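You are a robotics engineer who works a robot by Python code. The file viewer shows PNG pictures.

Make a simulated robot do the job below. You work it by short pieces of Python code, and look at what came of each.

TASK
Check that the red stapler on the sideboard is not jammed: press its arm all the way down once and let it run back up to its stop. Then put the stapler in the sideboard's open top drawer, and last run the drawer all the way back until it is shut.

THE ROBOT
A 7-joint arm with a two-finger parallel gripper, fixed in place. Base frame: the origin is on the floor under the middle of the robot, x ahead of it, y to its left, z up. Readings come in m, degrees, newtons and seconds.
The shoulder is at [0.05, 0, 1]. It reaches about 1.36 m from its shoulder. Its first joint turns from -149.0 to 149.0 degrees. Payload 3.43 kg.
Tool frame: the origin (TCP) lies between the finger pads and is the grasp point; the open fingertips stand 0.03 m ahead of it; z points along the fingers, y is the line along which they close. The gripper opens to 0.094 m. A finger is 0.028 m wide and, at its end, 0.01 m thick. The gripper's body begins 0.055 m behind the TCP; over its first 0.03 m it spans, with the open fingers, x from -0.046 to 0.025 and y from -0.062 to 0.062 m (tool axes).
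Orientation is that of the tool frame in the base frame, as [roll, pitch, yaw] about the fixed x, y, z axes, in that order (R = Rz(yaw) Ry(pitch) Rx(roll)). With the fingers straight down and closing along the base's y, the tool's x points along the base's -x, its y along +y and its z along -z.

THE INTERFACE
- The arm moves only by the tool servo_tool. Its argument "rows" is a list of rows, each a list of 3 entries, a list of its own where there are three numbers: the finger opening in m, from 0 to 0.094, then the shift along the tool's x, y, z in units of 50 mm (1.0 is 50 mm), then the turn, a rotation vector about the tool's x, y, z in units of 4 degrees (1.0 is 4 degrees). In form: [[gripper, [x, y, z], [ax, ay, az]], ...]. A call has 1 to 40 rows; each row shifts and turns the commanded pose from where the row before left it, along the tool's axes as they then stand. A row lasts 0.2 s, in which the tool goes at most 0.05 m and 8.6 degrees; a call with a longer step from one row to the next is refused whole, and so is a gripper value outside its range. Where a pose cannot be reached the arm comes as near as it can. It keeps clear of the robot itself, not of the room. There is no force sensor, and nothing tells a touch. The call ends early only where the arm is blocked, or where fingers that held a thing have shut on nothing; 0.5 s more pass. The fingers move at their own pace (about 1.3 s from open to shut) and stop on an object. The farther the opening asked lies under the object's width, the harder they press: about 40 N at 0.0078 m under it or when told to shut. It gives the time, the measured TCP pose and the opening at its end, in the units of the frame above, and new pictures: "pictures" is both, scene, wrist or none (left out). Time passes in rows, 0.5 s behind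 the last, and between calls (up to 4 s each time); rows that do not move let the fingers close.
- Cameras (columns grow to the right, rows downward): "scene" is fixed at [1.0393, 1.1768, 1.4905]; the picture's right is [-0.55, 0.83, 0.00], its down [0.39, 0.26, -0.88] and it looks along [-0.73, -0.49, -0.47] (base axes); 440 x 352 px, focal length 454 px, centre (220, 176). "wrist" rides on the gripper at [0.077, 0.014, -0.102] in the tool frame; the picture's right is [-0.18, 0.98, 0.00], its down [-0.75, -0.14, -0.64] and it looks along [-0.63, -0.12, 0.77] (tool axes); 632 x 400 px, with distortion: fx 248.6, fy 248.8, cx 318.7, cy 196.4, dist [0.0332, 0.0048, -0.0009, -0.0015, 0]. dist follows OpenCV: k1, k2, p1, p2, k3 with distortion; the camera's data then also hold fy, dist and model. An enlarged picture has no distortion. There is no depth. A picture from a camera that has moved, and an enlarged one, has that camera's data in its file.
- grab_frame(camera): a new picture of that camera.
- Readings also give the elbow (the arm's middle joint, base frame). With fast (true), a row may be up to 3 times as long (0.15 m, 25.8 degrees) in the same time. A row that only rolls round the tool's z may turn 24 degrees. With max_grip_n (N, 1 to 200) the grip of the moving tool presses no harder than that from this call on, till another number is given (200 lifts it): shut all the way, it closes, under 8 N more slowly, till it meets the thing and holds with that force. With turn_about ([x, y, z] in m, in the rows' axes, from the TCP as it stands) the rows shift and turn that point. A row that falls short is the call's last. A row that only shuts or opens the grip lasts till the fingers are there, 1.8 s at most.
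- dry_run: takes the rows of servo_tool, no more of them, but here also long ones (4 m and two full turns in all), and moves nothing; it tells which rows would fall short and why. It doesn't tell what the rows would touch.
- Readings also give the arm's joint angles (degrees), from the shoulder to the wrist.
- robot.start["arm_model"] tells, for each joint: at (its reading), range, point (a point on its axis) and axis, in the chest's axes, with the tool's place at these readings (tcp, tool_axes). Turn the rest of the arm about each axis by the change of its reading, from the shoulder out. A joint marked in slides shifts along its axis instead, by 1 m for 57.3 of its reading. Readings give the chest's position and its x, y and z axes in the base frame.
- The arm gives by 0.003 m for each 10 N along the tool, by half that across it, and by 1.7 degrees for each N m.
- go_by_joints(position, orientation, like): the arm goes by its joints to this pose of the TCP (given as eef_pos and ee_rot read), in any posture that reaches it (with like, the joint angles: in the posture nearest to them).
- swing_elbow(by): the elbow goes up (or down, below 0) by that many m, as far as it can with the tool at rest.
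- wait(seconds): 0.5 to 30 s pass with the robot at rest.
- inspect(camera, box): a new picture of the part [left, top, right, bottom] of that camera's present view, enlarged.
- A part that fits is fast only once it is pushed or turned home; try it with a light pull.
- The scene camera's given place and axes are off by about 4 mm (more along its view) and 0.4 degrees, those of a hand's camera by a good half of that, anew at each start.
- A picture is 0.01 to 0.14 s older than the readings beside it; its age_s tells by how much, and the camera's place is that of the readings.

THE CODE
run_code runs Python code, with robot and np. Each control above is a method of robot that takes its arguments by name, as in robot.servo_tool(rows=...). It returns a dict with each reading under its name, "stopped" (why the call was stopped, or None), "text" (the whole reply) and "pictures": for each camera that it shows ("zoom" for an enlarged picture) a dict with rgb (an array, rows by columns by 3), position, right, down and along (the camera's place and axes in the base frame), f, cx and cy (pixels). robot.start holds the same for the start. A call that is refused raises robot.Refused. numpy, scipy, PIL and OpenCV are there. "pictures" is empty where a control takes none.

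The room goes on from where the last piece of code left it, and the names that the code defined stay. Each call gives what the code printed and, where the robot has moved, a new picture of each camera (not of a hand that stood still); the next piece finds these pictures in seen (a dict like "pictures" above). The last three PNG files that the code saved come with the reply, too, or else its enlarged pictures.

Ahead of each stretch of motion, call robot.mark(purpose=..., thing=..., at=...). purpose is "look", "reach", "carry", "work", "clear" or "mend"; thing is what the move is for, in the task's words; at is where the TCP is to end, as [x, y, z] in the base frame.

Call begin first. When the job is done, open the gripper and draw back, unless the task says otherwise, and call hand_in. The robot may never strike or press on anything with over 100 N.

Request:
begin()

```text
The code runs in /workdir/runs/start0.
time: 0.0
eef_pos: [0.7196, 0.6777, 1.2007]
ee_rot: [180.0, 0.0, 179.9]
width: 0.0942
joint angles: [-45.3, 112.8, 13.7, 16.9, 0.0, -112.8, 45.3]
elbow: [0.6553, 0.6143, 1.3608]
chest position: [-0.0014, 0.0002, 0.9997]
chest axes: [[1.0, 0.0, 0.0], [0.0, 1.0, 0.0], [0.0, 0.0, 1.0]]
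at 0 s; pictures: scene, wrist
```

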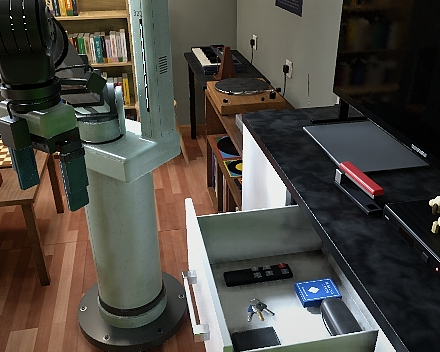

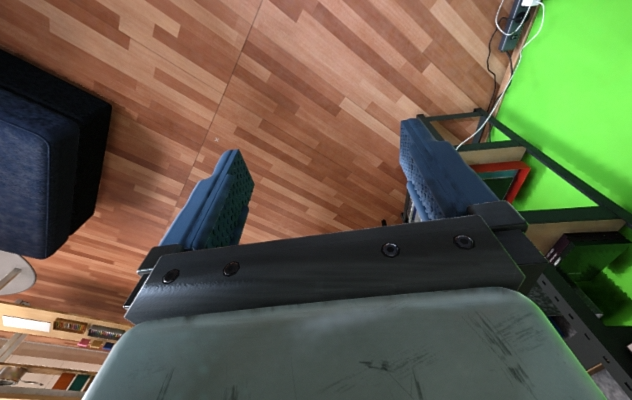

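```python
import json
from PIL import Image
s=robot.start
print(s.keys())
print(s['text'])
print(s['arm_model'])
for k,v in s['pictures'].items():
    print(k,{a:b for a,b in v.items() if a!='rgb'})
r=robot.inspect(camera='scene',box=[300,130,420,226])
z=r['pictures']['zoom']; print({a:b for a,b in z.items() if a!='rgb'}, z['rgb'].shape)
r2=robot.inspect(camera='scene',box=[170,170,410,352])
r3=robot.inspect(camera='scene',box=[0,0,440,352])
```

```text
dict_keys(['stopped', 'text', 'time', 'eef_pos', 'ee_rot', 'width', 'joint angles', 'elbow', 'chest position', 'chest axes', 'pictures', 'arm_model'])
time: 0.0
eef_pos: [0.7196, 0.6777, 1.2007]
ee_rot: [180.0, 0.0, 179.9]
width: 0.0942
joint angles: [-45.3, 112.8, 13.7, 16.9, 0.0, -112.8, 45.3]
elbow: [0.6553, 0.6143, 1.3608]
chest position: [-0.0014, 0.0002, 0.9997]
chest axes: [[1.0, 0.0, 0.0], [0.0, 1.0, 0.0], [0.0, 0.0, 1.0]]
{'at': [-45.33, 112.82, 13.67, 16.86, 0.0, -112.82, 45.34], 'range': [[-147.0, 147.0], [38.0, 138.0], [0.0, 19.0], [0.0, 19.0], [-164.0, 164.0], [-115.0, 115.0], [-172.0, 172.0]], 'point': [[0.05, 0.0, -0.13], [0.05, 0.0, 0.0], [0.4508, 0.4055, 0.24], [0.6545, 0.6116, 0.3619], [0.6545, 0.6116, 0.3619], [0.7193, 0.6771, 0.4007], [0.7193, 0.6771, 0.3357]], 'axis': [[0.0, 0.0, -1.0], [0.7112, -0.703, 0.0], [0.6479, 0.6555, 0.3879], [0.6479, 0.6555, 0.3879], [0.6479, 0.6555, 0.3879], [0.7112, -0.703, 0.0001], [0.0001, 0.0, -1.0]], 'slides': [False, False, True, True, False, False, False], 'tcp': [0.7193, 0.6771, 0.2007], 'tool_axes': [[-1.0, 0.0001, -0.0001], [0.0001, 1.0, 0.0], [0.0001, 0.0, -1.0]]}
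scene {'position': array([1.0393, 1.1768, 1.4905]), 'right': array([-0.5534,  0.8329,  0.    ]), 'down': array([ 0.3929,  0.2611, -0.8817]), 'along': array([-0.7344, -0.488 , -0.4718]), 'f': 453.6, 'cx': 220.0, 'cy': 176.0, 'age_s': 0.038}
wrist {'position': array([0.6424, 0.6924, 1.3028]), 'right': array([1.851e-01, 9.827e-01, 9.000e-04]), 'down': array([ 0.7533, -0.1425,  0.6421]), 'along': array([ 0.6311, -0.1181, -0.7666]), 'f': 248.6, 'cx': 318.7, 'cy': 196.4, 'fy': 248.8, 'dist': array([ 0.0332,  0.0048, -0.0009, -0.0015,  0.    ]), 'model': 'radial', 'age_s': 0.027}
{'position': array([1.0393, 1.1768, 1.4905]), 'right': array([-0.5534,  0.8329,  0.    ]), 'down': array([ 0.3929,  0.2611, -0.8817]), 'along': array([-0.7344, -0.488 , -0.4718]), 'f': 1663.4, 'cx': -293.3, 'cy': 168.7, 'age_s': 0.038} (352, 440, 3)
at 0 s; pictures: 002_zoom.png, 003_zoom.png, 004_zoom.png
```

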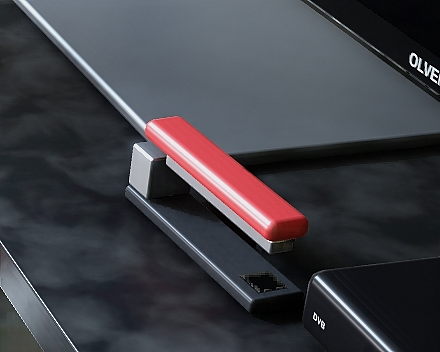

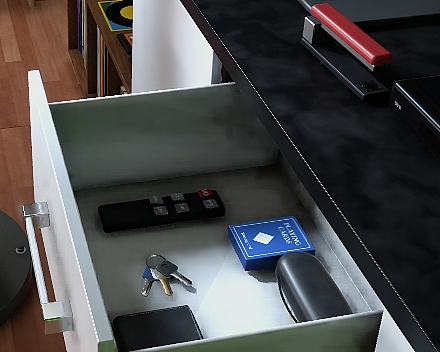

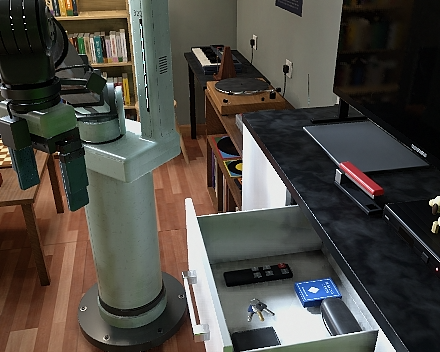

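```python
import cv2
def ray(c,u,v):
    if 'dist' in c and c.get('dist') is not None:
        K=np.array([[c['f'],0,c['cx']],[0,c.get('fy',c['f']),c['cy']],[0,0,1]])
        p=cv2.undistortPoints(np.array([[[u,v]]],float),K,np.array(c['dist']))[0,0]
        x,y=p
    else:
        x=(u-c['cx'])/c['f']; y=(v-c['cy'])/c['f']
    d=np.array(c['along'])+x*np.array(c['right'])+y*np.array(c['down'])
    return np.array(c['position'],float),d/np.linalg.norm(d)
def hit(c,u,v,z):
    o,d=ray(c,u,v); return o+d*(z-o[2])/d[2]
def proj(c,P):
    P=np.atleast_2d(P)-np.array(c['position'])
    X=np.stack([P@c['right'],P@c['down'],P@c['along']],1)
    if 'dist' in c and c.get('dist') is not None:
        K=np.array([[c['f'],0,c['cx']],[0,c.get('fy',c['f']),c['cy']],[0,0,1]])
        return cv2.projectPoints(X,np.zeros(3),np.zeros(3),K,np.array(c['dist']))[0][:,0]
    return np.stack([X[:,0]/X[:,2]*c['f']+c['cx'],X[:,1]/X[:,2]*c['f']+c['cy']],1)
SC=dict(robot.start['pictures']['scene'])
def mosaic(x0,y0,nx,ny,k=4):
    w=440//k;h=352//k
    im=np.zeros((352*ny,440*nx,3),np.uint8)
    cam=None
    for j in range(ny):
        for i in range(nx):
            z=robot.inspect(camera='scene',box=[x0+i*w,y0+j*h,x0+(i+1)*w,y0+(j+1)*h])['pictures']['zoom']
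            im[j*352:(j+1)*352,i*440:(i+1)*440]=z['rgb']
            if cam is None: cam=dict(z)
    cam['rgb']=im
    return cam
M0=mosaic(110,88,3,3)
print({a:b for a,b in M0.items() if a!='rgb'})
Image.fromarray(M0['rgb']).save('m0.png')
M1=mosaic(0,0,2,4)
Image.fromarray(M1['rgb']).save('m1.png')
```

```text
{'position': array([1.0393, 1.1768, 1.4905]), 'right': array([-0.5534,  0.8329,  0.    ]), 'down': array([ 0.3929,  0.2611, -0.8817]), 'along': array([-0.7344, -0.488 , -0.4718]), 'f': 1814.6, 'cx': 440.0, 'cy': 352.0, 'age_s': 0.038}
at 0 s; pictures: m0.png, m1.png
```

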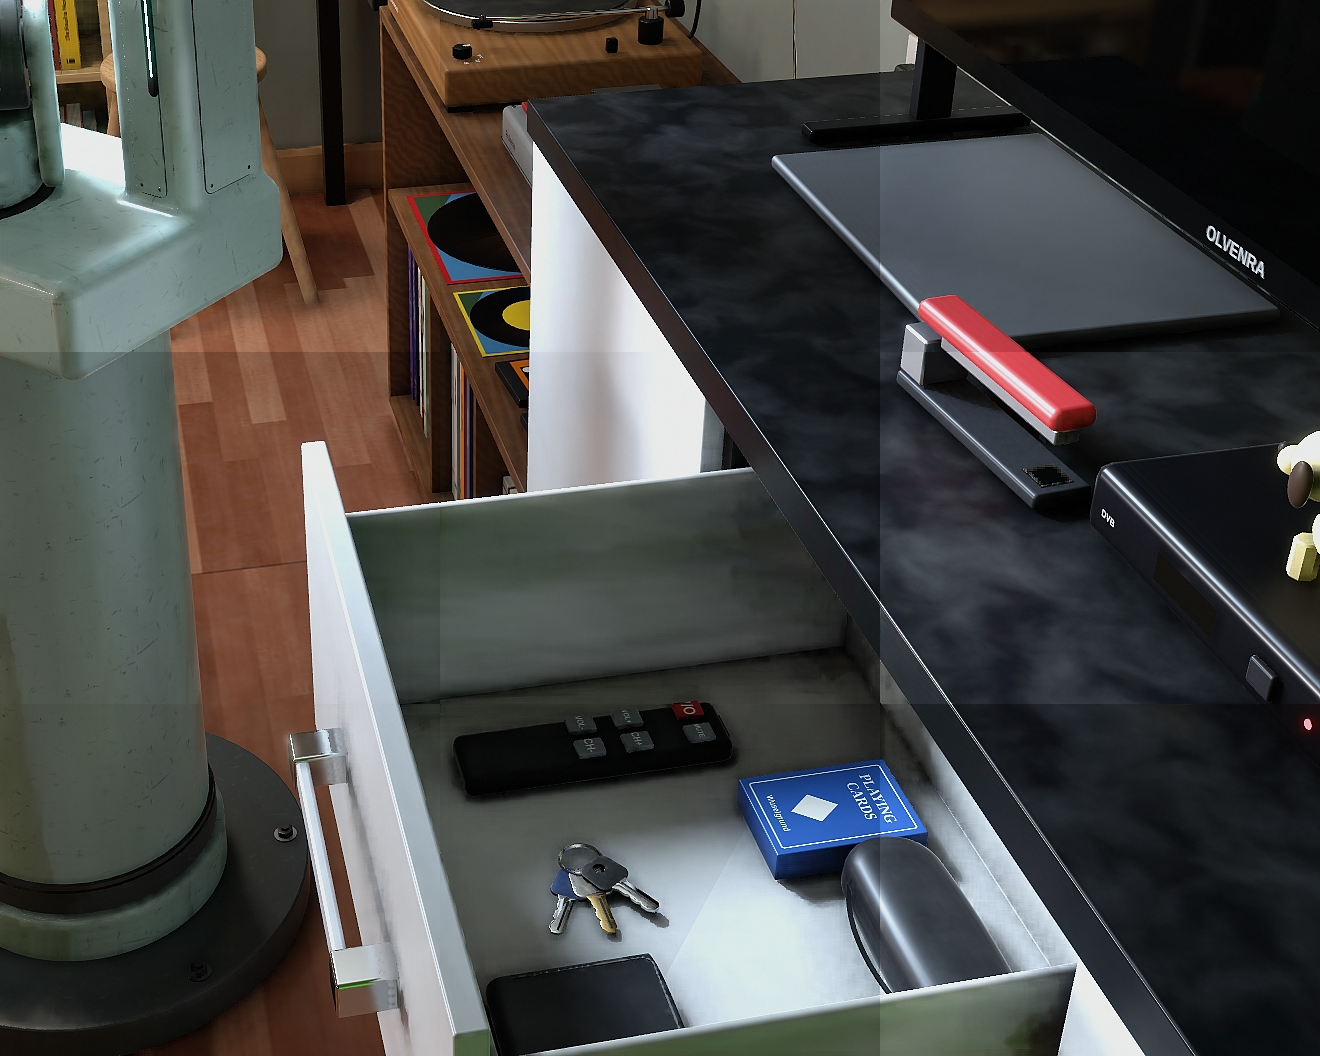

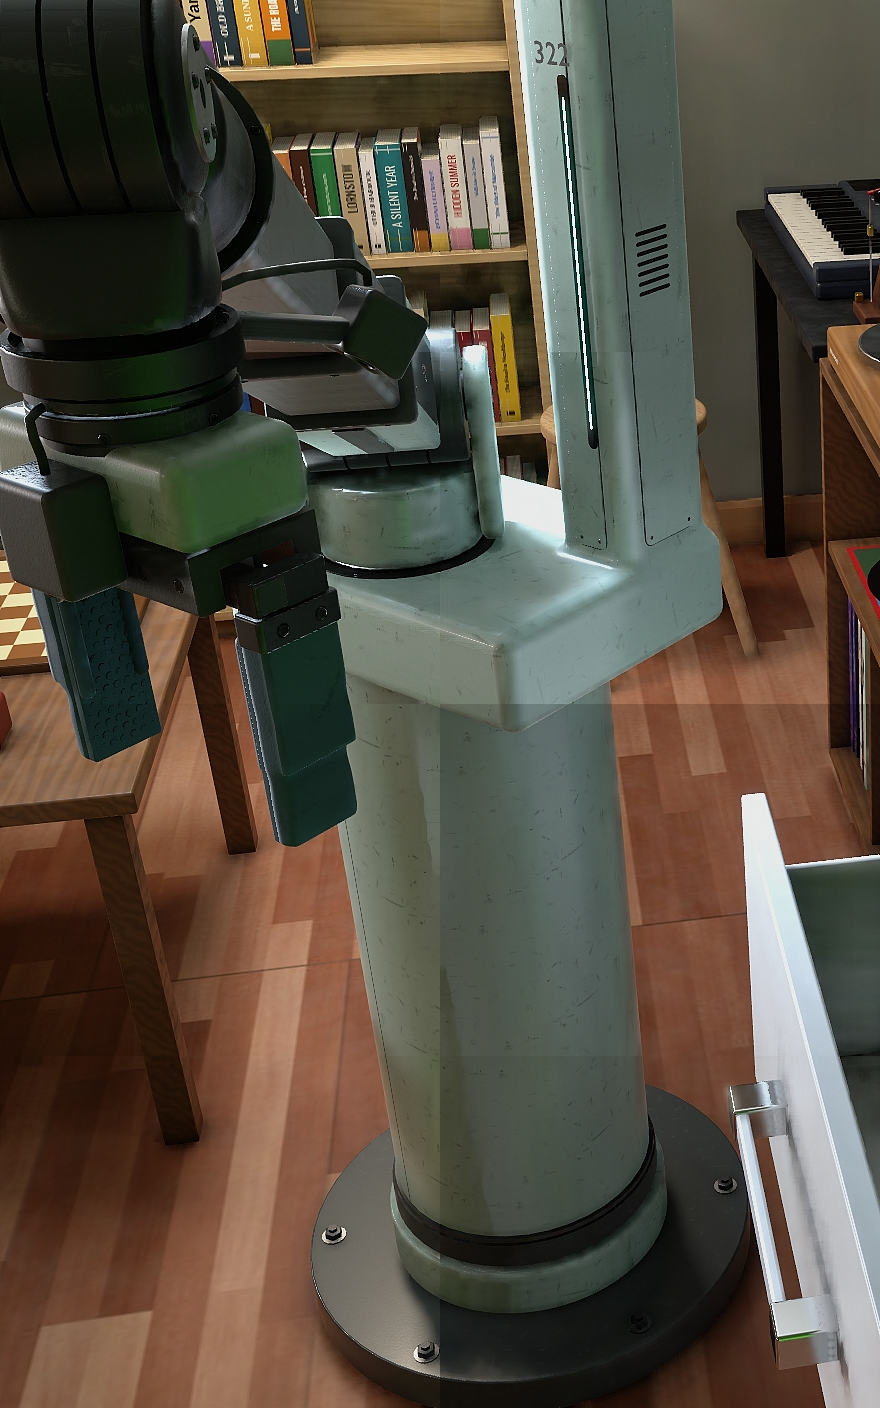

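```python
np.set_printoptions(precision=4,suppress=True)
pts=dict(top_corner=(529,100),top_edge=(1196,1055),top_back=(908,70),
 st_base_rear=(897,383),st_base_front=(1036,510),st_base_front2=(1090,500),
 front_top_far=(303,443),front_top_far2=(324,442),front_top_near=(456,1033),front_top_near2=(489,1030),
 side_far0=(346,514),side_far1=(750,468),side_near0=(520,1054),side_near1=(1075,965),
 card0=(739,777),card1=(883,759),card2=(927,832),card3=(778,853),
 lap0=(772,157),lap1=(1280,312),
 rem0=(453,738),rem1=(718,702))
for z in [0.7,0.8,0.9,1.0]:
    print(z)
    for k,p in pts.items(): print('  ',k,hit(M0,*p,z))
```

```text
0.7
   top_corner [-0.8073  0.083   0.7   ]
   top_edge [0.2494 1.1381 0.7   ]
   top_back [-1.176   0.4359  0.7   ]
   st_base_rear [-0.3685  0.7323  0.7   ]
   st_base_front [-0.2316  0.9006  0.7   ]
   st_base_front2 [-0.2701  0.932   0.7   ]
   front_top_far [0.0084 0.3529 0.7   ]
   front_top_far2 [-0.0027  0.3667  0.7   ]
   front_top_near [0.4565 0.7999 0.7   ]
   front_top_near2 [0.4448 0.8138 0.7   ]
   side_far0 [0.0763 0.4476 0.7   ]
   side_far1 [-0.1638  0.6844  0.7   ]
   side_near0 [0.4492 0.8362 0.7   ]
   side_near1 [0.2224 1.0655 0.7   ]
   card0 [0.1844 0.8393 0.7   ]
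   card1 [0.1168 0.9099 0.7   ]
   card2 [0.1659 0.9577 0.7   ]
   card3 [0.2336 0.8886 0.7   ]
   lap0 [-0.8012  0.4144  0.7   ]
   lap1 [-0.7069  0.9877  0.7   ]
   rem0 [0.2543 0.6655 0.7   ]
   rem1 [0.1237 0.795  0.7   ]
0.8
   top_corner [-0.5737  0.2213  0.8   ]
   top_edge [0.3493 1.143  0.8   ]
   top_back [-0.8958  0.5296  0.8   ]
   st_base_rear [-0.1904  0.7885  0.8   ]
   st_base_front [-0.0708  0.9355  0.8   ]
   st_base_front2 [-0.1044  0.963   0.8   ]
   front_top_far [0.1388 0.4572 0.8   ]
   front_top_far2 [0.1291 0.4692 0.8   ]
   front_top_near [0.5302 0.8476 0.8   ]
   front_top_near2 [0.52   0.8597 0.8   ]
   side_far0 [0.1981 0.5398 0.8   ]
   side_far1 [-0.0116  0.7467  0.8   ]
   side_near0 [0.5239 0.8793 0.8   ]
   side_near1 [0.3258 1.0796 0.8   ]
   card0 [0.2925 0.882  0.8   ]
   card1 [0.2335 0.9436 0.8   ]
   card2 [0.2764 0.9854 0.8   ]
   card3 [0.3355 0.925  0.8   ]
   lap0 [-0.5684  0.5108  0.8   ]
   lap1 [-0.486   1.0116  0.8   ]
   rem0 [0.3536 0.7302 0.8   ]
   rem1 [0.2396 0.8433 0.8   ]
0.9
   top_corner [-0.3401  0.3597  0.9   ]
   top_edge [0.4493 1.1479 0.9   ]
   top_back [-0.6155  0.6234  0.9   ]
   st_base_rear [-0.0123  0.8447  0.9   ]
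   st_base_front [0.0899 0.9704 0.9   ]
   st_base_front2 [0.0612 0.994  0.9   ]
   front_top_far [0.2693 0.5614 0.9   ]
   front_top_far2 [0.2609 0.5717 0.9   ]
   front_top_near [0.6039 0.8953 0.9   ]
   front_top_near2 [0.5952 0.9056 0.9   ]
   side_far0 [0.3199 0.6321 0.9   ]
   side_far1 [0.1406 0.8089 0.9   ]
   side_near0 [0.5985 0.9224 0.9   ]
   side_near1 [0.4291 1.0937 0.9   ]
   card0 [0.4007 0.9247 0.9   ]
   card1 [0.3502 0.9774 0.9   ]
   card2 [0.3869 1.0131 0.9   ]
   card3 [0.4374 0.9615 0.9   ]
   lap0 [-0.3355  0.6073  0.9   ]
   lap1 [-0.2651  1.0356  0.9   ]
   rem0 [0.4529 0.7948 0.9   ]
   rem1 [0.3554 0.8916 0.9   ]
1.0
   top_corner [-0.1065  0.4981  1.    ]
   top_edge [0.5492 1.1528 1.    ]
   top_back [-0.3353  0.7171  1.    ]
   st_base_rear [0.1658 0.901  1.    ]
   st_base_front [0.2507 1.0054 1.    ]
   st_base_front2 [0.2269 1.0249 1.    ]
   front_top_far [0.3997 0.6656 1.    ]
   front_top_far2 [0.3928 0.6742 1.    ]
   front_top_near [0.6777 0.943  1.    ]
   front_top_near2 [0.6704 0.9515 1.    ]
   side_far0 [0.4418 0.7243 1.    ]
   side_far1 [0.2928 0.8712 1.    ]
   side_near0 [0.6732 0.9654 1.    ]
   side_near1 [0.5324 1.1078 1.    ]
   card0 [0.5088 0.9674 1.    ]
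   card1 [0.4669 1.0112 1.    ]
   card2 [0.4973 1.0409 1.    ]
   card3 [0.5394 0.998  1.    ]
   lap0 [-0.1027  0.7037  1.    ]
   lap1 [-0.0442  1.0595  1.    ]
   rem0 [0.5522 0.8595 1.    ]
   rem1 [0.4712 0.9399 1.    ]
at 0 s; pictures: none, as the robot has not moved
```

```python
from scipy.spatial.transform import Rotation as Ro, Slerp
A=np.array([1,1,0])/2**.5; B=np.array([-1,1,0])/2**.5; Z=np.array([0,0,1.])
def W(a,b,z): return a*A+b*B+z*Z
def AB(p): p=np.array(p); return np.array([p@A,p@B,p[2]])
def plan(c,z,a0,a1,b0,b1,res=0.001,gamma=1.0,grid=0.05):
    aa,bb=np.meshgrid(np.arange(a0,a1,res),np.arange(b1,b0,-res))
    P=aa.reshape(-1,1)*A+bb.reshape(-1,1)*B+z*Z
    uv=proj(c,P).reshape(aa.shape+(2,)).astype(np.float32)
    im=cv2.remap(c['rgb'],uv[...,0],uv[...,1],cv2.INTER_CUBIC)
    im=(255*(im/255.)**gamma).astype(np.uint8)
    for a in np.arange(np.ceil(a0/grid)*grid,a1,grid):
        x=int(round((a-a0)/res)); cv2.putText(im,'%.2f'%a,(x-14,12),0,0.4,(255,255,0))
        for b in np.arange(np.ceil(b0/grid)*grid,b1,grid):
            y=int(round((b1-b)/res)); cv2.drawMarker(im,(x,y),(255,255,0),0,6)
            cv2.putText(im,'%.2f'%b,(0,y+4),0,0.4,(255,255,0))
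    return im
def Rof(r): return Ro.from_euler('xyz',r['ee_rot'],degrees=True)
def Rdown(phi):
    # tool x = -(A turned by phi about z)
    x=-(np.cos(np.radians(phi))*A+np.sin(np.radians(phi))*B); z=-Z; y=np.cross(z,x)
    return Ro.from_matrix(np.stack([x,y,z],1))
def rows_from(p0,R0,poses):
    rows=[];p=np.array(p0);R=R0
    for q,Q,g in poses:
        d=R.inv().apply(q-p)/0.05; w=np.degrees((R.inv()*Q).as_rotvec())/4
        rows.append([float(g),[float(x) for x in d],[float(x) for x in w]]); p=q;R=Q
    return rows
def prof(n):
    if n<=2: return np.arange(1,n+1)/n
    v=np.ones(n); 
    if n>=6: v[0]=v[-1]=0.35; v[1]=v[-2]=0.75
    else: v[0]=v[-1]=0.55
    return np.cumsum(v)/v.sum()
def line(p0,R0,p1,R1,g0,g1=None,v=0.04,w=7):
    if g1 is None: g1=g0
    L=np.linalg.norm(p1-p0); ang=np.degrees((R0.inv()*R1).magnitude())
    n=1
    while True:
        s=prof(n); m=np.diff(np.r_[0,s]).max()
        if m*L<=v and m*ang<=w: break
        n+=1
    rv=(R0.inv()*R1).as_rotvec()
    return [(p0+(p1-p0)*t,R0*Ro.from_rotvec(rv*t),g0+(g1-g0)*t) for t in s]
Image.fromarray(plan(M0,0.72,0.55,1.15,0.15,0.6,0.0007,0.7)).save('p0.png')
Image.fromarray(plan(M0,0.89,0.3,1.15,0.1,0.95,0.001,0.7)).save('p1.png')
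p0=np.array(robot.start['eef_pos']);R0=Rof(robot.start)
ps=line(p0,R0,W(0.70,0.62,1.10),Rdown(3),0.094)
print(robot.dry_run(rows=rows_from(p0,R0,ps))['text'])
M2=mosaic(220,0,2,2); Image.fromarray((255*(M2['rgb']/255.)**0.6).astype(np.uint8)).save('m2.png')
```

```text
every row is in reach
at 0 s; pictures: scene, wrist, p0.png, p1.png, m2.png
```

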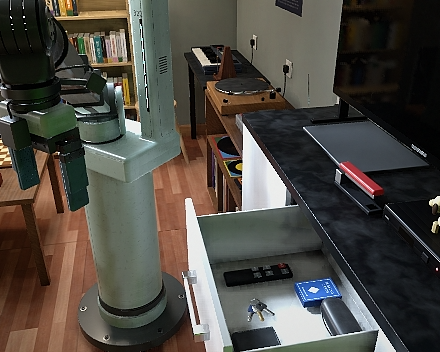

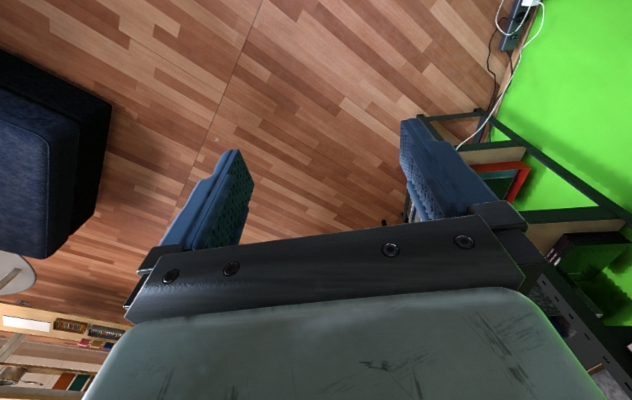

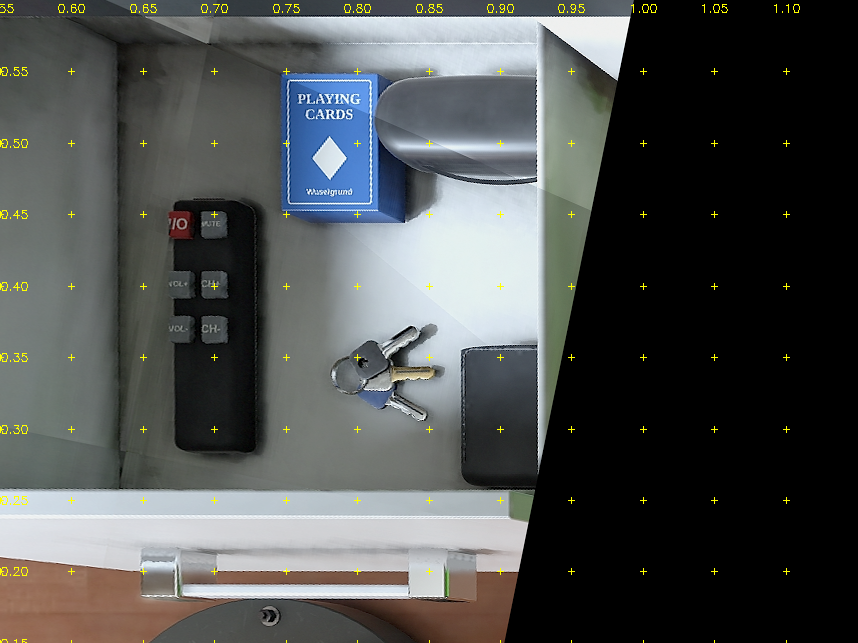

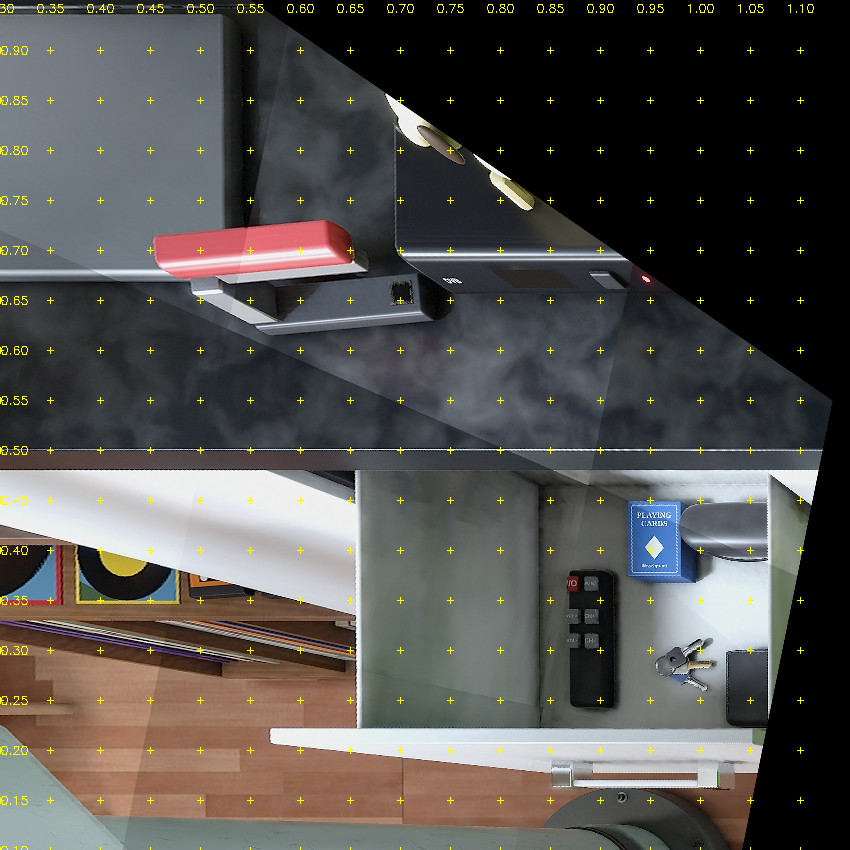

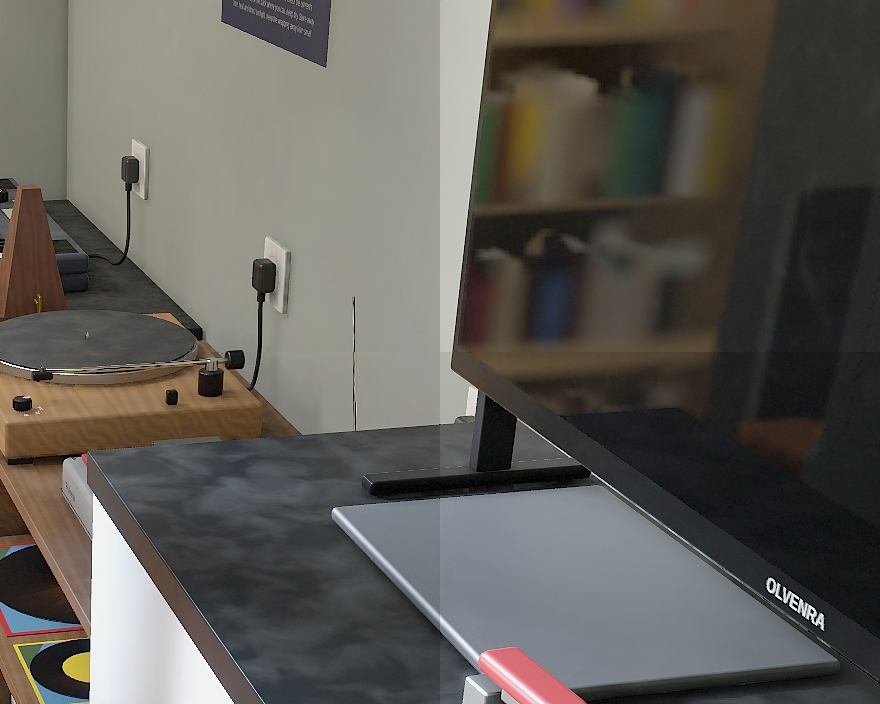

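```python
ST=dict(p=np.array(robot.start['eef_pos']),R=Rof(robot.start),g=0.094)
LOG=[]
def run(poses,pictures='both',**kw):
    rows=rows_from(ST['p'],ST['R'],poses)
    if pictures: kw['pictures']=pictures
    r=robot.servo_tool(rows=rows,**kw)
    ST['cmd']=poses[-1]
    ST['p']=poses[-1][0];ST['R']=poses[-1][1];ST['g']=poses[-1][2]
    print('rows',len(rows),'stopped',r['stopped'],'t',r['time'],'ab',AB(r['eef_pos']),'cmd',AB(ST['p']),'rot err',np.degrees((ST['R'].inv()*Rof(r)).as_rotvec()),'w',r['width'],r['joint angles'])
    LOG.append(r); return r
tgt=W(0.72,0.42,1.14)
robot.mark(purpose='reach',thing='red stapler',at=[float(x) for x in W(0.71,0.65,1.0)])
r1=run(line(ST['p'],ST['R'],tgt,Rdown(5),0.094,v=0.048))
C1=r1['pictures']['wrist']
Image.fromarray(C1['rgb']).resize((1264,800),Image.LANCZOS).save('w1.png')
```

```text
rows 13 stopped None t 3.1 ab [0.7193 0.4214 1.1398] cmd [0.72 0.42 1.14] rot err [ 0.2    -0.0002 -0.1   ] w 0.0942 [-78.7, 112.4, 9.8, 12.5, -0.3, -112.5, 28.6]
at 3 s; pictures: scene, wrist, w1.png
```

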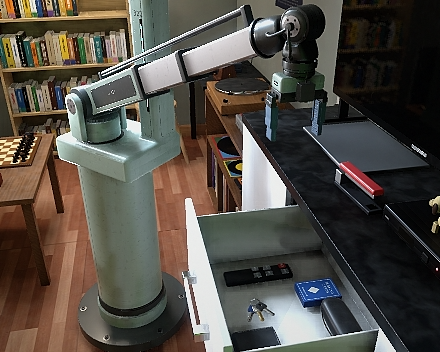

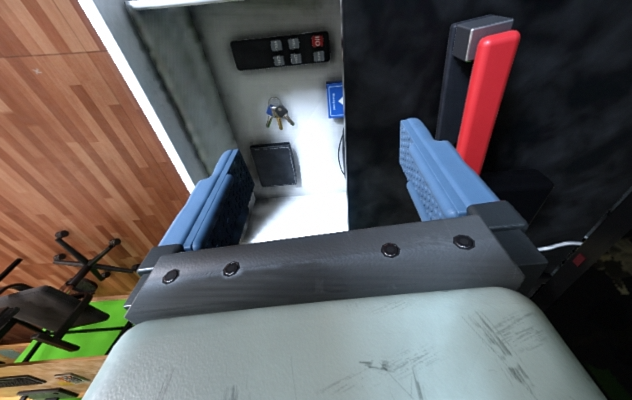

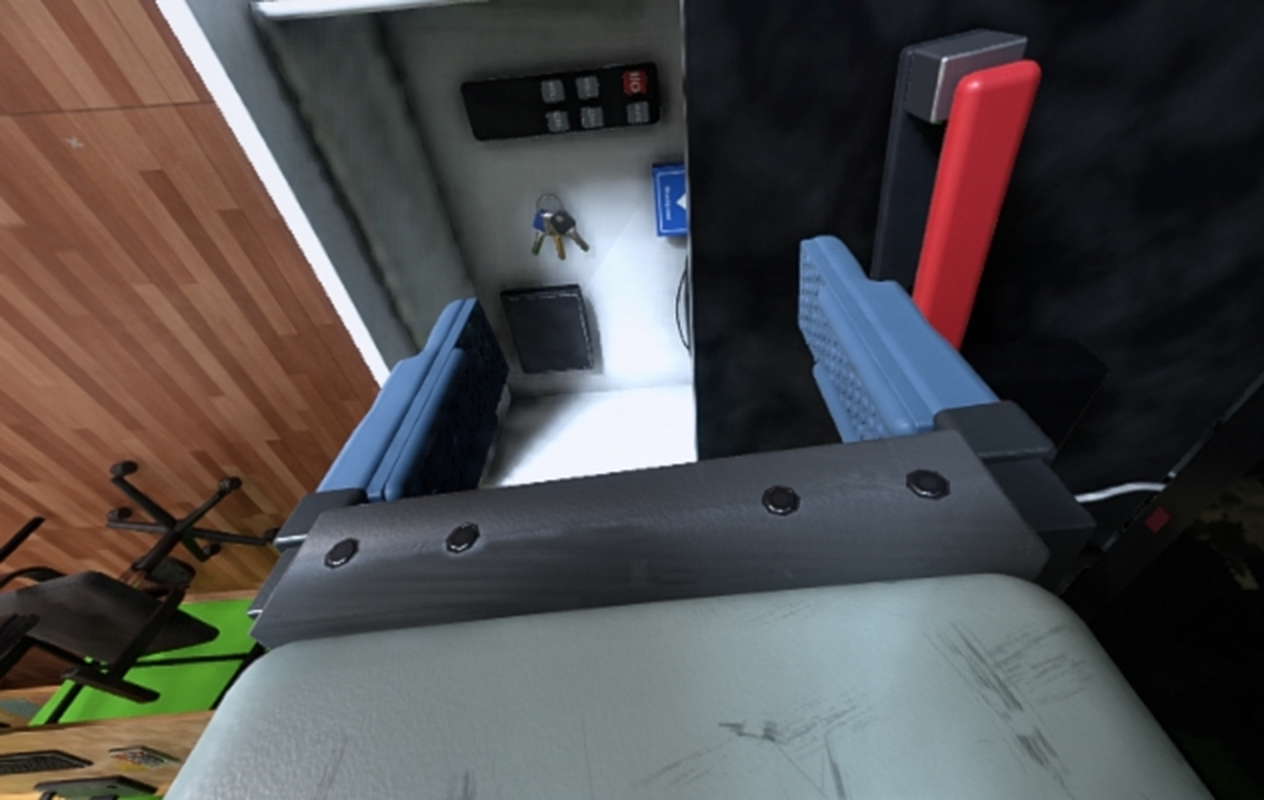

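```python
def tri(*obs):
    M=np.zeros((3,3));v=np.zeros(3);rs=[]
    for c,u,w in obs:
        o,d=ray(c,u,w);P=np.eye(3)-np.outer(d,d);M+=P;v+=P@o;rs.append((o,P))
    X=np.linalg.solve(M,v)
    return X,[round(float(np.linalg.norm(P@(X-o))),4) for o,P in rs]
def h(u,v): return (C1,u/2-0.25,v/2-0.25)
for k,m,w in [('red btn',(688,709),(635,82)),('card0',(739,777),(653,164)),('card3',(778,853),(657,236)),('wallet',(651,954),(578,285)),('keyhole',(598,868),(557,218)),('hinge corner',(924,343),(943,57)),('side',(346,514),(254,6))]:
    X,e=tri((M0,*m),h(*w)); print(k,AB(X),e)
Z1=robot.inspect(camera='wrist',box=[400,0,560,101])['pictures']['zoom']
Z1b=robot.inspect(camera='wrist',box=[330,0,630,190])['pictures']['zoom']
Z2=robot.inspect(camera='wrist',box=[60,0,440,240])['pictures']['zoom']
for z in (Z1,Z1b,Z2): print({a:b for a,b in z.items() if a!='rgb'},z['rgb'].shape)
```

```text
red btn [0.715  0.4224 0.7553] [0.0053, 0.0053]
card0 [0.7797 0.4327 0.7535] [0.0057, 0.0057]
card3 [0.8467 0.4317 0.7555] [0.0058, 0.0058]
wallet [0.8966 0.3418 0.7479] [0.0058, 0.0058]
keyhole [0.8241 0.333  0.743 ] [0.0059, 0.0059]
hinge corner [0.6869 0.5616 0.9826] [0.0074, 0.0074]
side [0.6451 0.2203 0.8852] [0.0051, 0.0051]
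{'position': array([0.1509, 0.7571, 1.2406]), 'right': array([-0.6359,  0.7717, -0.0045]), 'down': array([0.5888, 0.4889, 0.6436]), 'along': array([ 0.499 ,  0.4066, -0.7653]), 'f': 990.2, 'cx': -306.9, 'cy': 761.3, 'age_s': 0.033} (396, 632, 3)
{'position': array([0.1509, 0.7571, 1.2406]), 'right': array([-0.6359,  0.7717, -0.0045]), 'down': array([0.5888, 0.4889, 0.6436]), 'along': array([ 0.499 ,  0.4066, -0.7653]), 'f': 528.8, 'cx': -11.0, 'cy': 407.9, 'age_s': 0.033} (396, 632, 3)
{'position': array([0.1509, 0.7571, 1.2406]), 'right': array([-0.6359,  0.7717, -0.0045]), 'down': array([0.5888, 0.4889, 0.6436]), 'along': array([ 0.499 ,  0.4066, -0.7653]), 'f': 419.6, 'cx': 423.5, 'cy': 322.4, 'age_s': 0.033} (396, 632, 3)
at 3 s; pictures: 030_zoom.png, 031_zoom.png, 032_zoom.png
```

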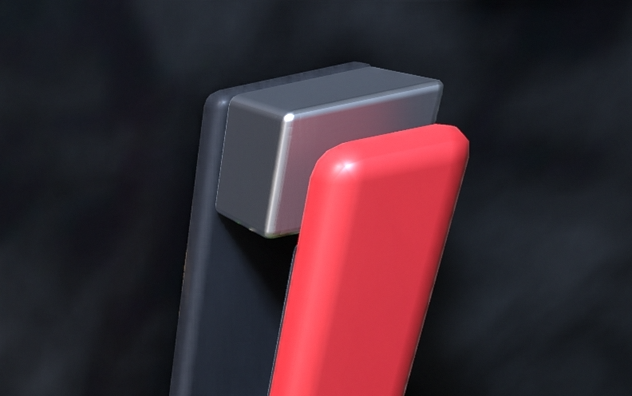

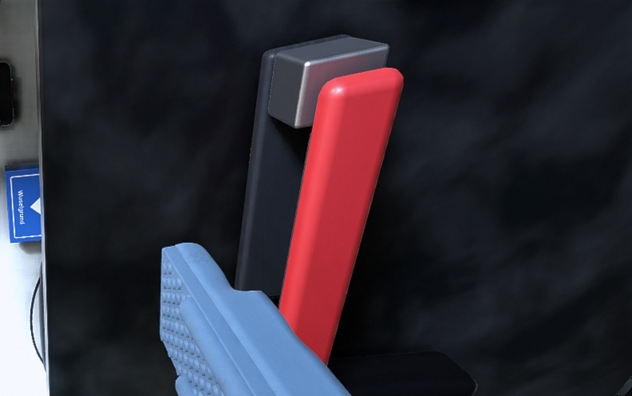

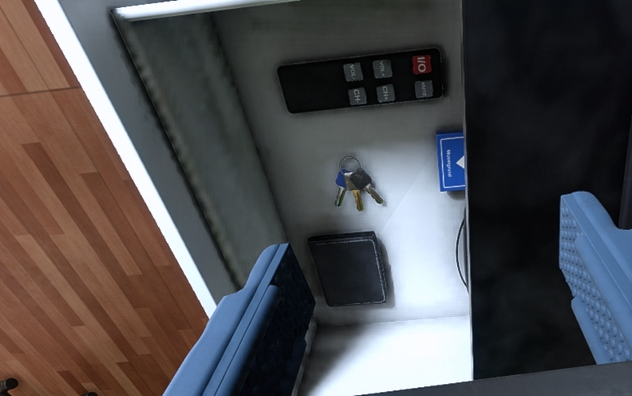

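```python
def zoom(cam,box): return robot.inspect(camera=cam,box=[int(x) for x in box])['pictures']['zoom']
def tips(p,R,g):
    P=[]
    for sy in (-1,1):
        for yy in (g/2,g/2+0.01):
            for x in (-0.014,0.014): P.append([x,sy*yy,0.03])
    return np.array(p)+R.apply(P)
def show(c,name,P=None,s=2,gamma=1.0,crop=None):
    im=(255*(c['rgb']/255.)**gamma).astype(np.uint8)
    x0=y0=0
    if crop: x0,y0,x1,y1=crop; im=im[y0:y1,x0:x1]
    im=cv2.resize(im,None,fx=s,fy=s,interpolation=cv2.INTER_CUBIC)
    if P is not None:
        for u,v in proj(c,P): cv2.drawMarker(im,(int(round((u-x0)*s)),int(round((v-y0)*s))),(255,255,0),0,7)
    Image.fromarray(im).save(name)
G1=zoom('scene',[255,80,335,144])
show(G1,'a.png',tips(ST['p'],ST['R'],0.094),gamma=0.6)
show(M1,'b.png',tips(robot.start['eef_pos'],Rof(robot.start),0.094),gamma=0.6,crop=(0,520,440,872))
Z3=zoom('wrist',[170,90,470,280])
show(Z3,'c.png',tips(r1['eef_pos'],Rof(r1),0.094),gamma=0.7)
```

```text
at 3 s; pictures: a.png, b.png, c.png
```

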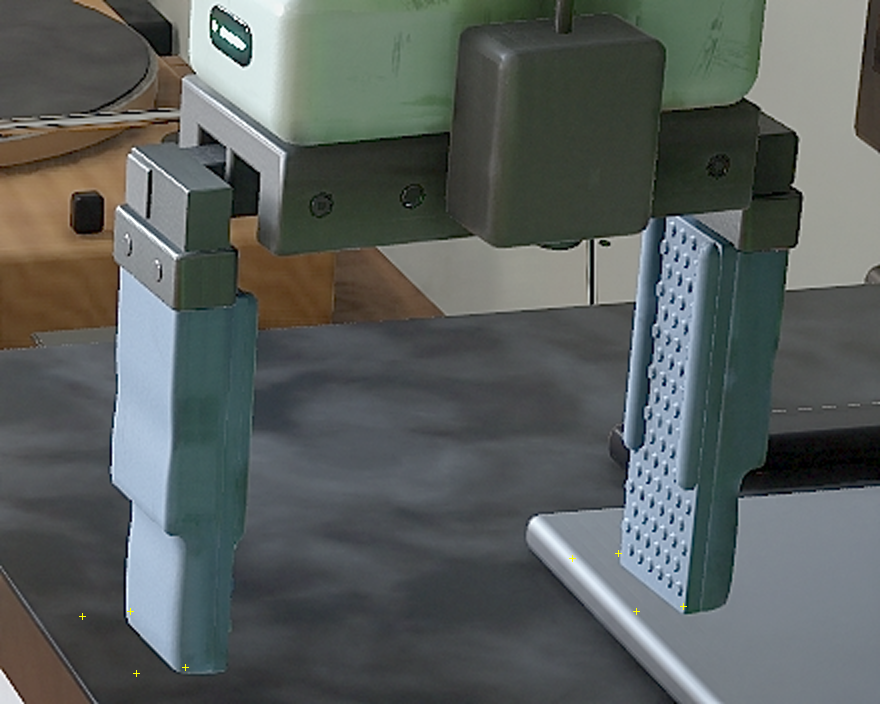

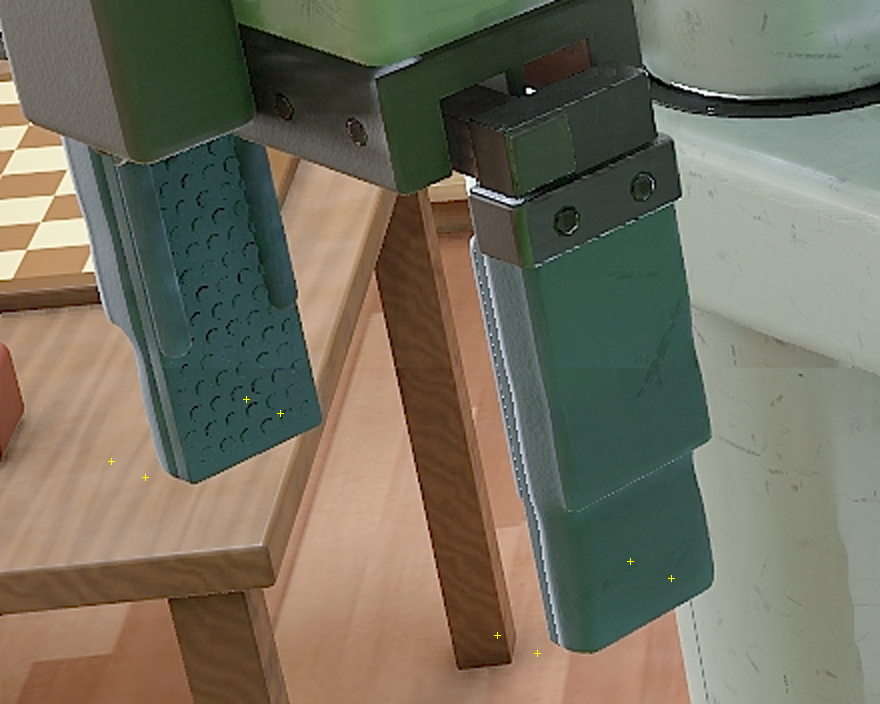

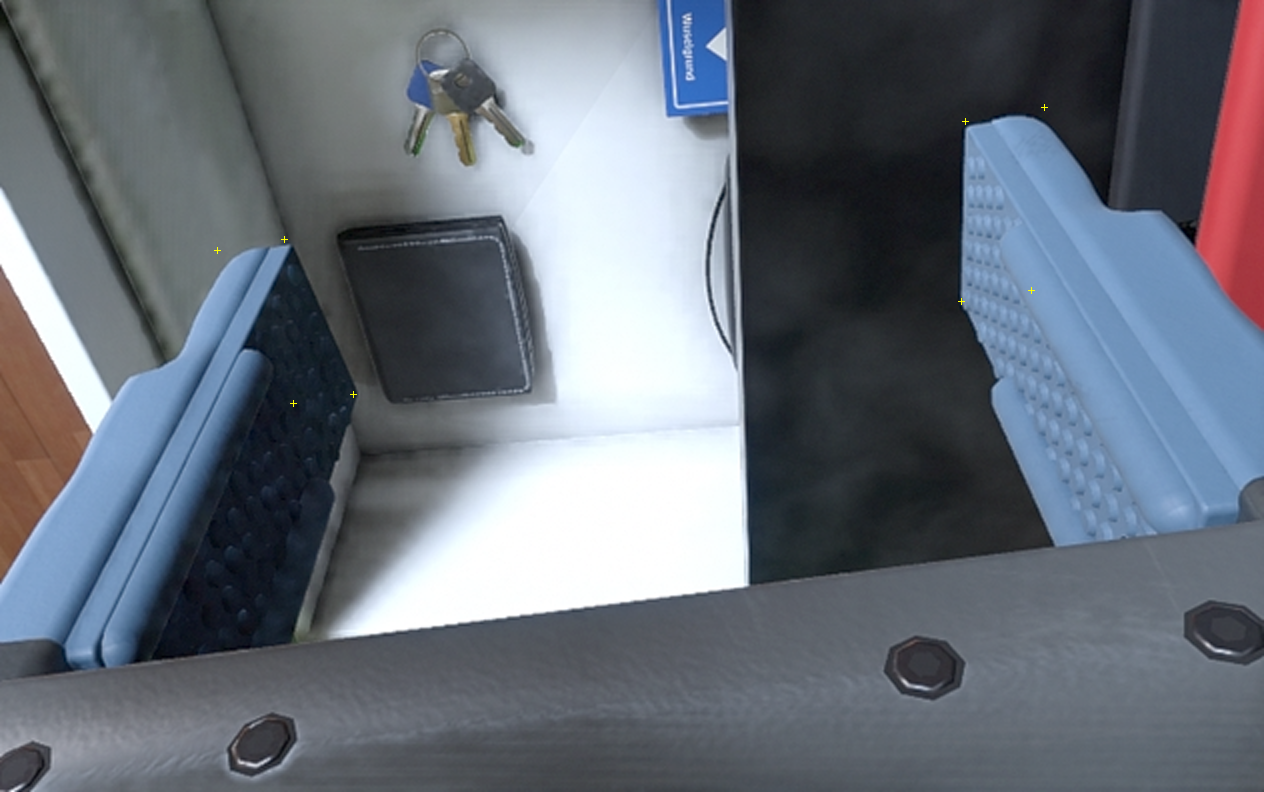

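```python
from scipy.optimize import least_squares
CAL=np.zeros(12)
def tag(c,r):
    c['tp']=np.array(r['eef_pos']); c['tR']=Rof(r); return c
for c in (C1,Z1,Z1b,Z2,Z3): tag(c,r1)
def cor(c,x=None):
    if x is None: x=CAL
    d=dict(c)
    if 'tR' in c:
        dp=c['tR'].apply(x[6:9]); dR=Ro.from_rotvec(c['tR'].apply(x[9:12]))
    else:
        dp=x[:3]; dR=Ro.from_rotvec(x[3:6])
    d['position']=np.array(c['position'])+dp
    for k in ('right','down','along'): d[k]=dR.apply(np.array(c[k]))
    return d
def tp(p,R,x,y,z=0.03): return np.array(p)+R.apply([x,y,z])
pA,RA=W(0.72,0.42,1.14),Rdown(5)
pS,RS=np.array([0.7193,0.6771,1.2007]),Ro.from_euler('xyz',[180,0,180],degrees=True)
hw=0.0135
KN=[(G1,686/2,614/2,tp(pA,RA,-hw,.047)),(G1,622/2,562/2,tp(pA,RA,hw,.047)),(G1,227/2,672/2,tp(pA,RA,-hw,-.047)),
 (M1,194/2,520+484/2,tp(pS,RS,-hw,-.047)),(M1,322/2,520+425/2,tp(pS,RS,hw,-.047)),(M1,552/2,520+643/2,tp(pS,RS,-hw,.047))]
for u,v,x,y in [(966,127,hw,.047),(962,300,-hw,.047),(291,245,hw,-.047),(357,393,-hw,-.047)]:
    KN.append((Z3,u/2,v/2,tp(Z3['tp'],Z3['tR'],x,y)))
CM={}
for k,m,w in [('red btn',(688,709),(635,82)),('card0',(739,777),(653,164)),('card3',(778,853),(657,236)),('wallet',(651,954),(578,289)),('keyhole',(598,868),(557,218)),('side',(346,514),(254,6))]:
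    CM[k]=[(M0,*m),h(*w)]
CM['hinge_rear']=[(M0,906,326),(Z1,288,117)]
CM['hinge_front']=[(M0,924,343),(Z1,269,235)]
def solve():
    global CAL
    def res(x):
        out=list(x[:3]/0.005)+list(x[3:6]/np.radians(0.4))+list(x[6:9]/0.0025)+list(x[9:12]/np.radians(0.25))
        for c,u,v,P in KN:
            o,d=ray(cor(c,x),u,v); e=(P-o)-d*((P-o)@d); out+=list(e/0.0007)
        for k,obs in CM.items():
            cs=[(cor(c,x),u,v) for c,u,v in obs]; X,_=tri(*cs)
            for c,u,v in cs:
                o,d=ray(c,u,v); e=(X-o)-d*((X-o)@d); out+=list(e/0.001)
        return np.array(out)
    s=least_squares(res,np.zeros(12),x_scale=0.005); CAL=s.x
    print('cal',CAL[:3],np.degrees(CAL[3:6]),CAL[6:9],np.degrees(CAL[9:]),'cost',s.cost)
    for k,obs in CM.items():
        X,e=tri(*[(cor(c),u,v) for c,u,v in obs]); print(k,AB(X),e)
solve()
S0=zoom('scene',[324,158,399,218])
show(S0,'a.png',s=3,gamma=0.6)
```

```text
cal [ 0.0029 -0.0044 -0.0002] [-0.3239 -0.0837  0.1094] [ 0.0008 -0.0006 -0.0001] [-0.0787 -0.0695 -0.0582] cost 4.0428607575149025
red btn [0.7128 0.4173 0.756 ] [0.0002, 0.0002]
card0 [0.7774 0.4277 0.7543] [0.0001, 0.0001]
card3 [0.8443 0.4267 0.7562] [0.0003, 0.0003]
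wallet [0.8975 0.3362 0.7514] [0.0001, 0.0001]
keyhole [0.8221 0.3279 0.7432] [0.0003, 0.0003]
side [0.6429 0.2143 0.8841] [0.0002, 0.0002]
hinge_rear [0.6829 0.5468 0.9976] [0.0001, 0.0001]
hinge_front [0.7051 0.5485 0.9977] [0.0006, 0.0006]
at 3 s; pictures: a.png
```

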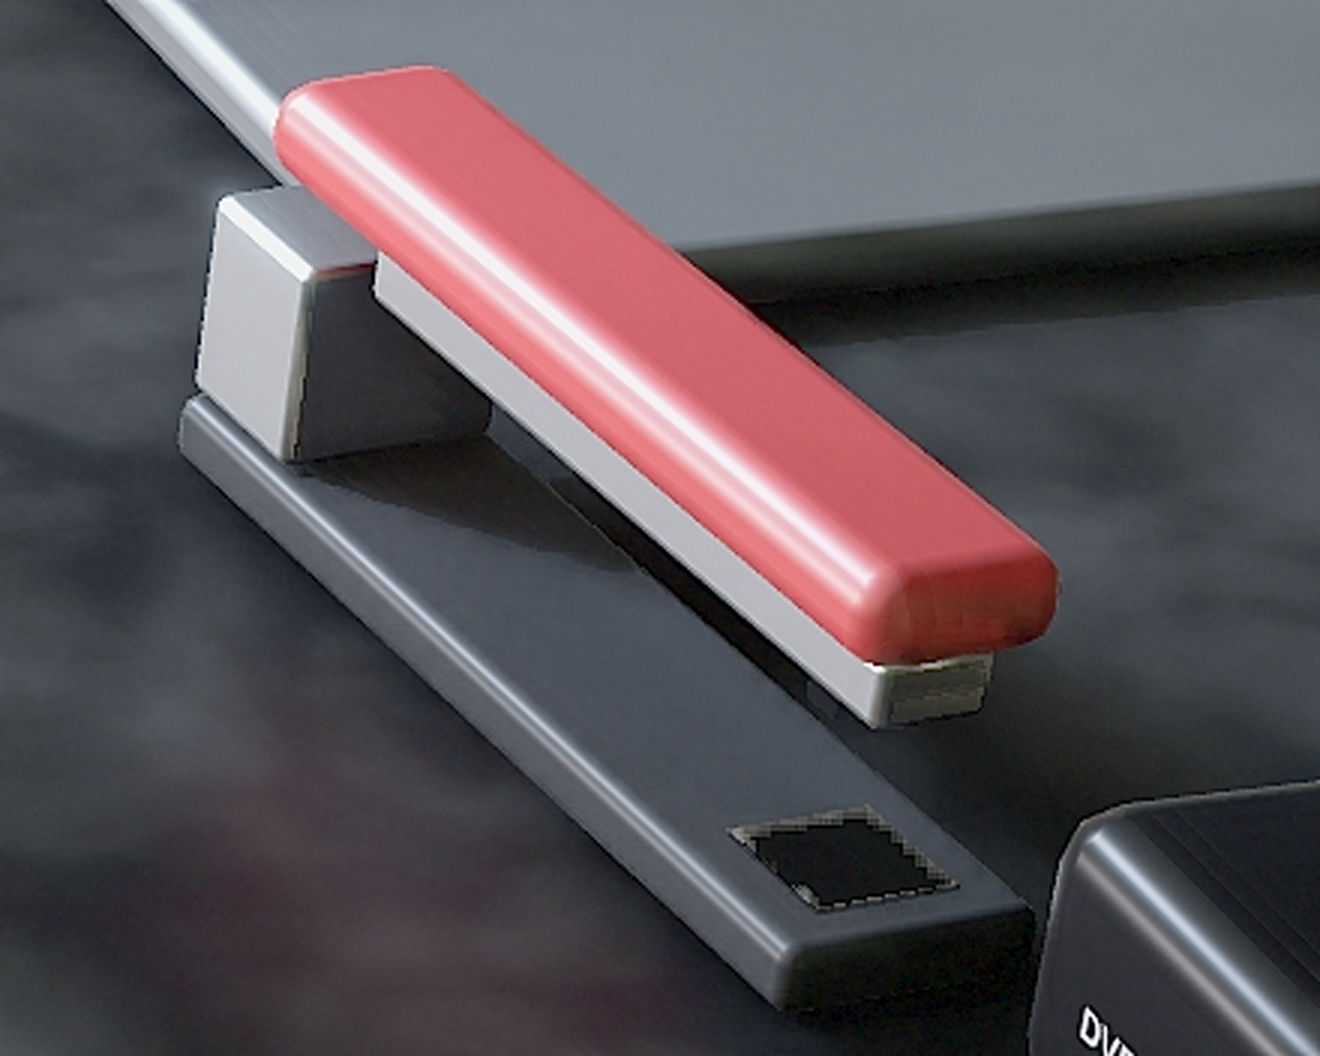

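```python
def hitp(c,u,v,P,n):
    o,d=ray(c,u,v); return o+d*((P-o)@n)/(d@n)
S=cor(S0)
def s3(u,v): return (S,u/3,v/3)
# top edge height: intersect planes
def planeof(c,p,q):
    o,d=ray(c,*p);_,e=ray(c,*q);n=np.cross(d,e);return o,n/np.linalg.norm(n)
o,n=planeof(cor(M0),(529,100),(1196,1055))
for uv in [(464,5),(469,200),(473,378)]:
    print('edge',AB(hitp(cor(Z2),*uv,o,n)))
Hr=W(0.6829,0.5468,0.9976)
for zt in (0.96,0.963,0.966):
    q=[hit(*s3(*p),zt) for p in [(180,452),(778,1012),(1030,975)]]
    d=q[1]-q[0];print(zt,[AB(x) for x in q],np.degrees(np.arctan2(d@B,d@A)),np.linalg.norm(d),np.linalg.norm(q[2]-q[1]))
phi=np.arctan2(d@B,d@A);U=np.cos(phi)*A+np.sin(phi)*B;V=np.cross(Z,U)
def L(p): return np.array([(p-Hr)@U,(p-Hr)@V,p[2]])
for k,p in [('blk bot rear',(197,385)),('blk bot front',(287,462)),('blk top front',(308,278))]:
    print(k,L(hitp(*s3(*p),Hr-0.0005*V,V)))
zb=hitp(*s3(287,462),Hr-0.0005*V,V)[2]
for k,p in [('blk far',(492,432)),('anvil',(727,830)),('anvil',(868,805)),('anvil',(960,886)),('anvil',(818,912)),('base far front',(1033,908))]:
    print(k,L(hit(*s3(*p),zb)))
for vv in (0.007,0.009,0.011):
    print(vv,[L(hitp(*s3(*p),Hr+vv*V,V)) for p in [(375,297),(875,730),(880,668)]])
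    zz=hitp(*s3(875,730),Hr+vv*V,V)[2]; print('   far',L(hit(*s3(985,712),zz)))
for vv in (0.016,0.017,0.018):
    print(vv,[L(hitp(*s3(*p),Hr+vv*V,V)) for p in [(370,75),(960,555)]])
Image.fromarray(plan(cor(Z2),0.738,0.6,1.15,0.15,0.6,0.0006,0.7)).save('p0.png')
Image.fromarray(plan(cor(M0),0.738,0.6,1.15,0.15,0.6,0.0006,0.7)).save('p1.png')
```

```text
edge [0.6583 0.4475 0.9562]
edge [0.7695 0.4473 0.9563]
edge [0.9555 0.4465 0.9574]
0.96 [array([0.684, 0.545, 0.96 ]), array([0.8295, 0.558 , 0.96  ]), array([0.8282, 0.5919, 0.96  ])] 5.098565004115921 0.14607146175737884 0.03393449395899421
0.963 [array([0.689 , 0.5424, 0.963 ]), array([0.8337, 0.5553, 0.963 ]), array([0.8323, 0.5891, 0.963 ])] 5.098565004115964 0.14524504077943198 0.03374250452213676
0.966 [array([0.694 , 0.5399, 0.966 ]), array([0.8379, 0.5527, 0.966 ]), array([0.8365, 0.5862, 0.966 ])] 5.098565004115973 0.14441861980148504 0.03355051508527946
blk bot rear [ 0.0008 -0.0005  0.9701]
blk bot front [ 0.0248 -0.0005  0.9709]
blk top front [ 0.0238 -0.0005  0.9981]
blk far [0.0254 0.0299 0.9709]
anvil [0.1235 0.0041 0.9709]
anvil [0.1234 0.0239 0.9709]
anvil [0.1431 0.024  0.9709]
anvil [0.1433 0.0042 0.9709]
base far front [0.15   0.0295 0.9709]
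0.007 [array([0.0284, 0.007 , 0.9965]), array([0.1441, 0.007 , 0.9965]), array([0.143 , 0.007 , 1.0045])]
   far [0.1443 0.0219 0.9965]
0.009 [array([0.0254, 0.009 , 0.9946]), array([0.1415, 0.009 , 0.9947]), array([0.1404, 0.009 , 1.0027])]
   far [0.1417 0.024  0.9947]
0.011 [array([0.0224, 0.011 , 0.9928]), array([0.1389, 0.011 , 0.9929]), array([0.1378, 0.011 , 1.0009])]
   far [0.1391 0.0261 0.9929]
0.016 [array([0.0065, 0.016 , 1.0174]), array([0.1422, 0.016 , 1.018 ])]
0.017 [array([0.005 , 0.017 , 1.0166]), array([0.1409, 0.017 , 1.0172])]
0.018 [array([0.0035, 0.018 , 1.0157]), array([0.1396, 0.018 , 1.0163])]
at 3 s; pictures: p0.png, p1.png
```

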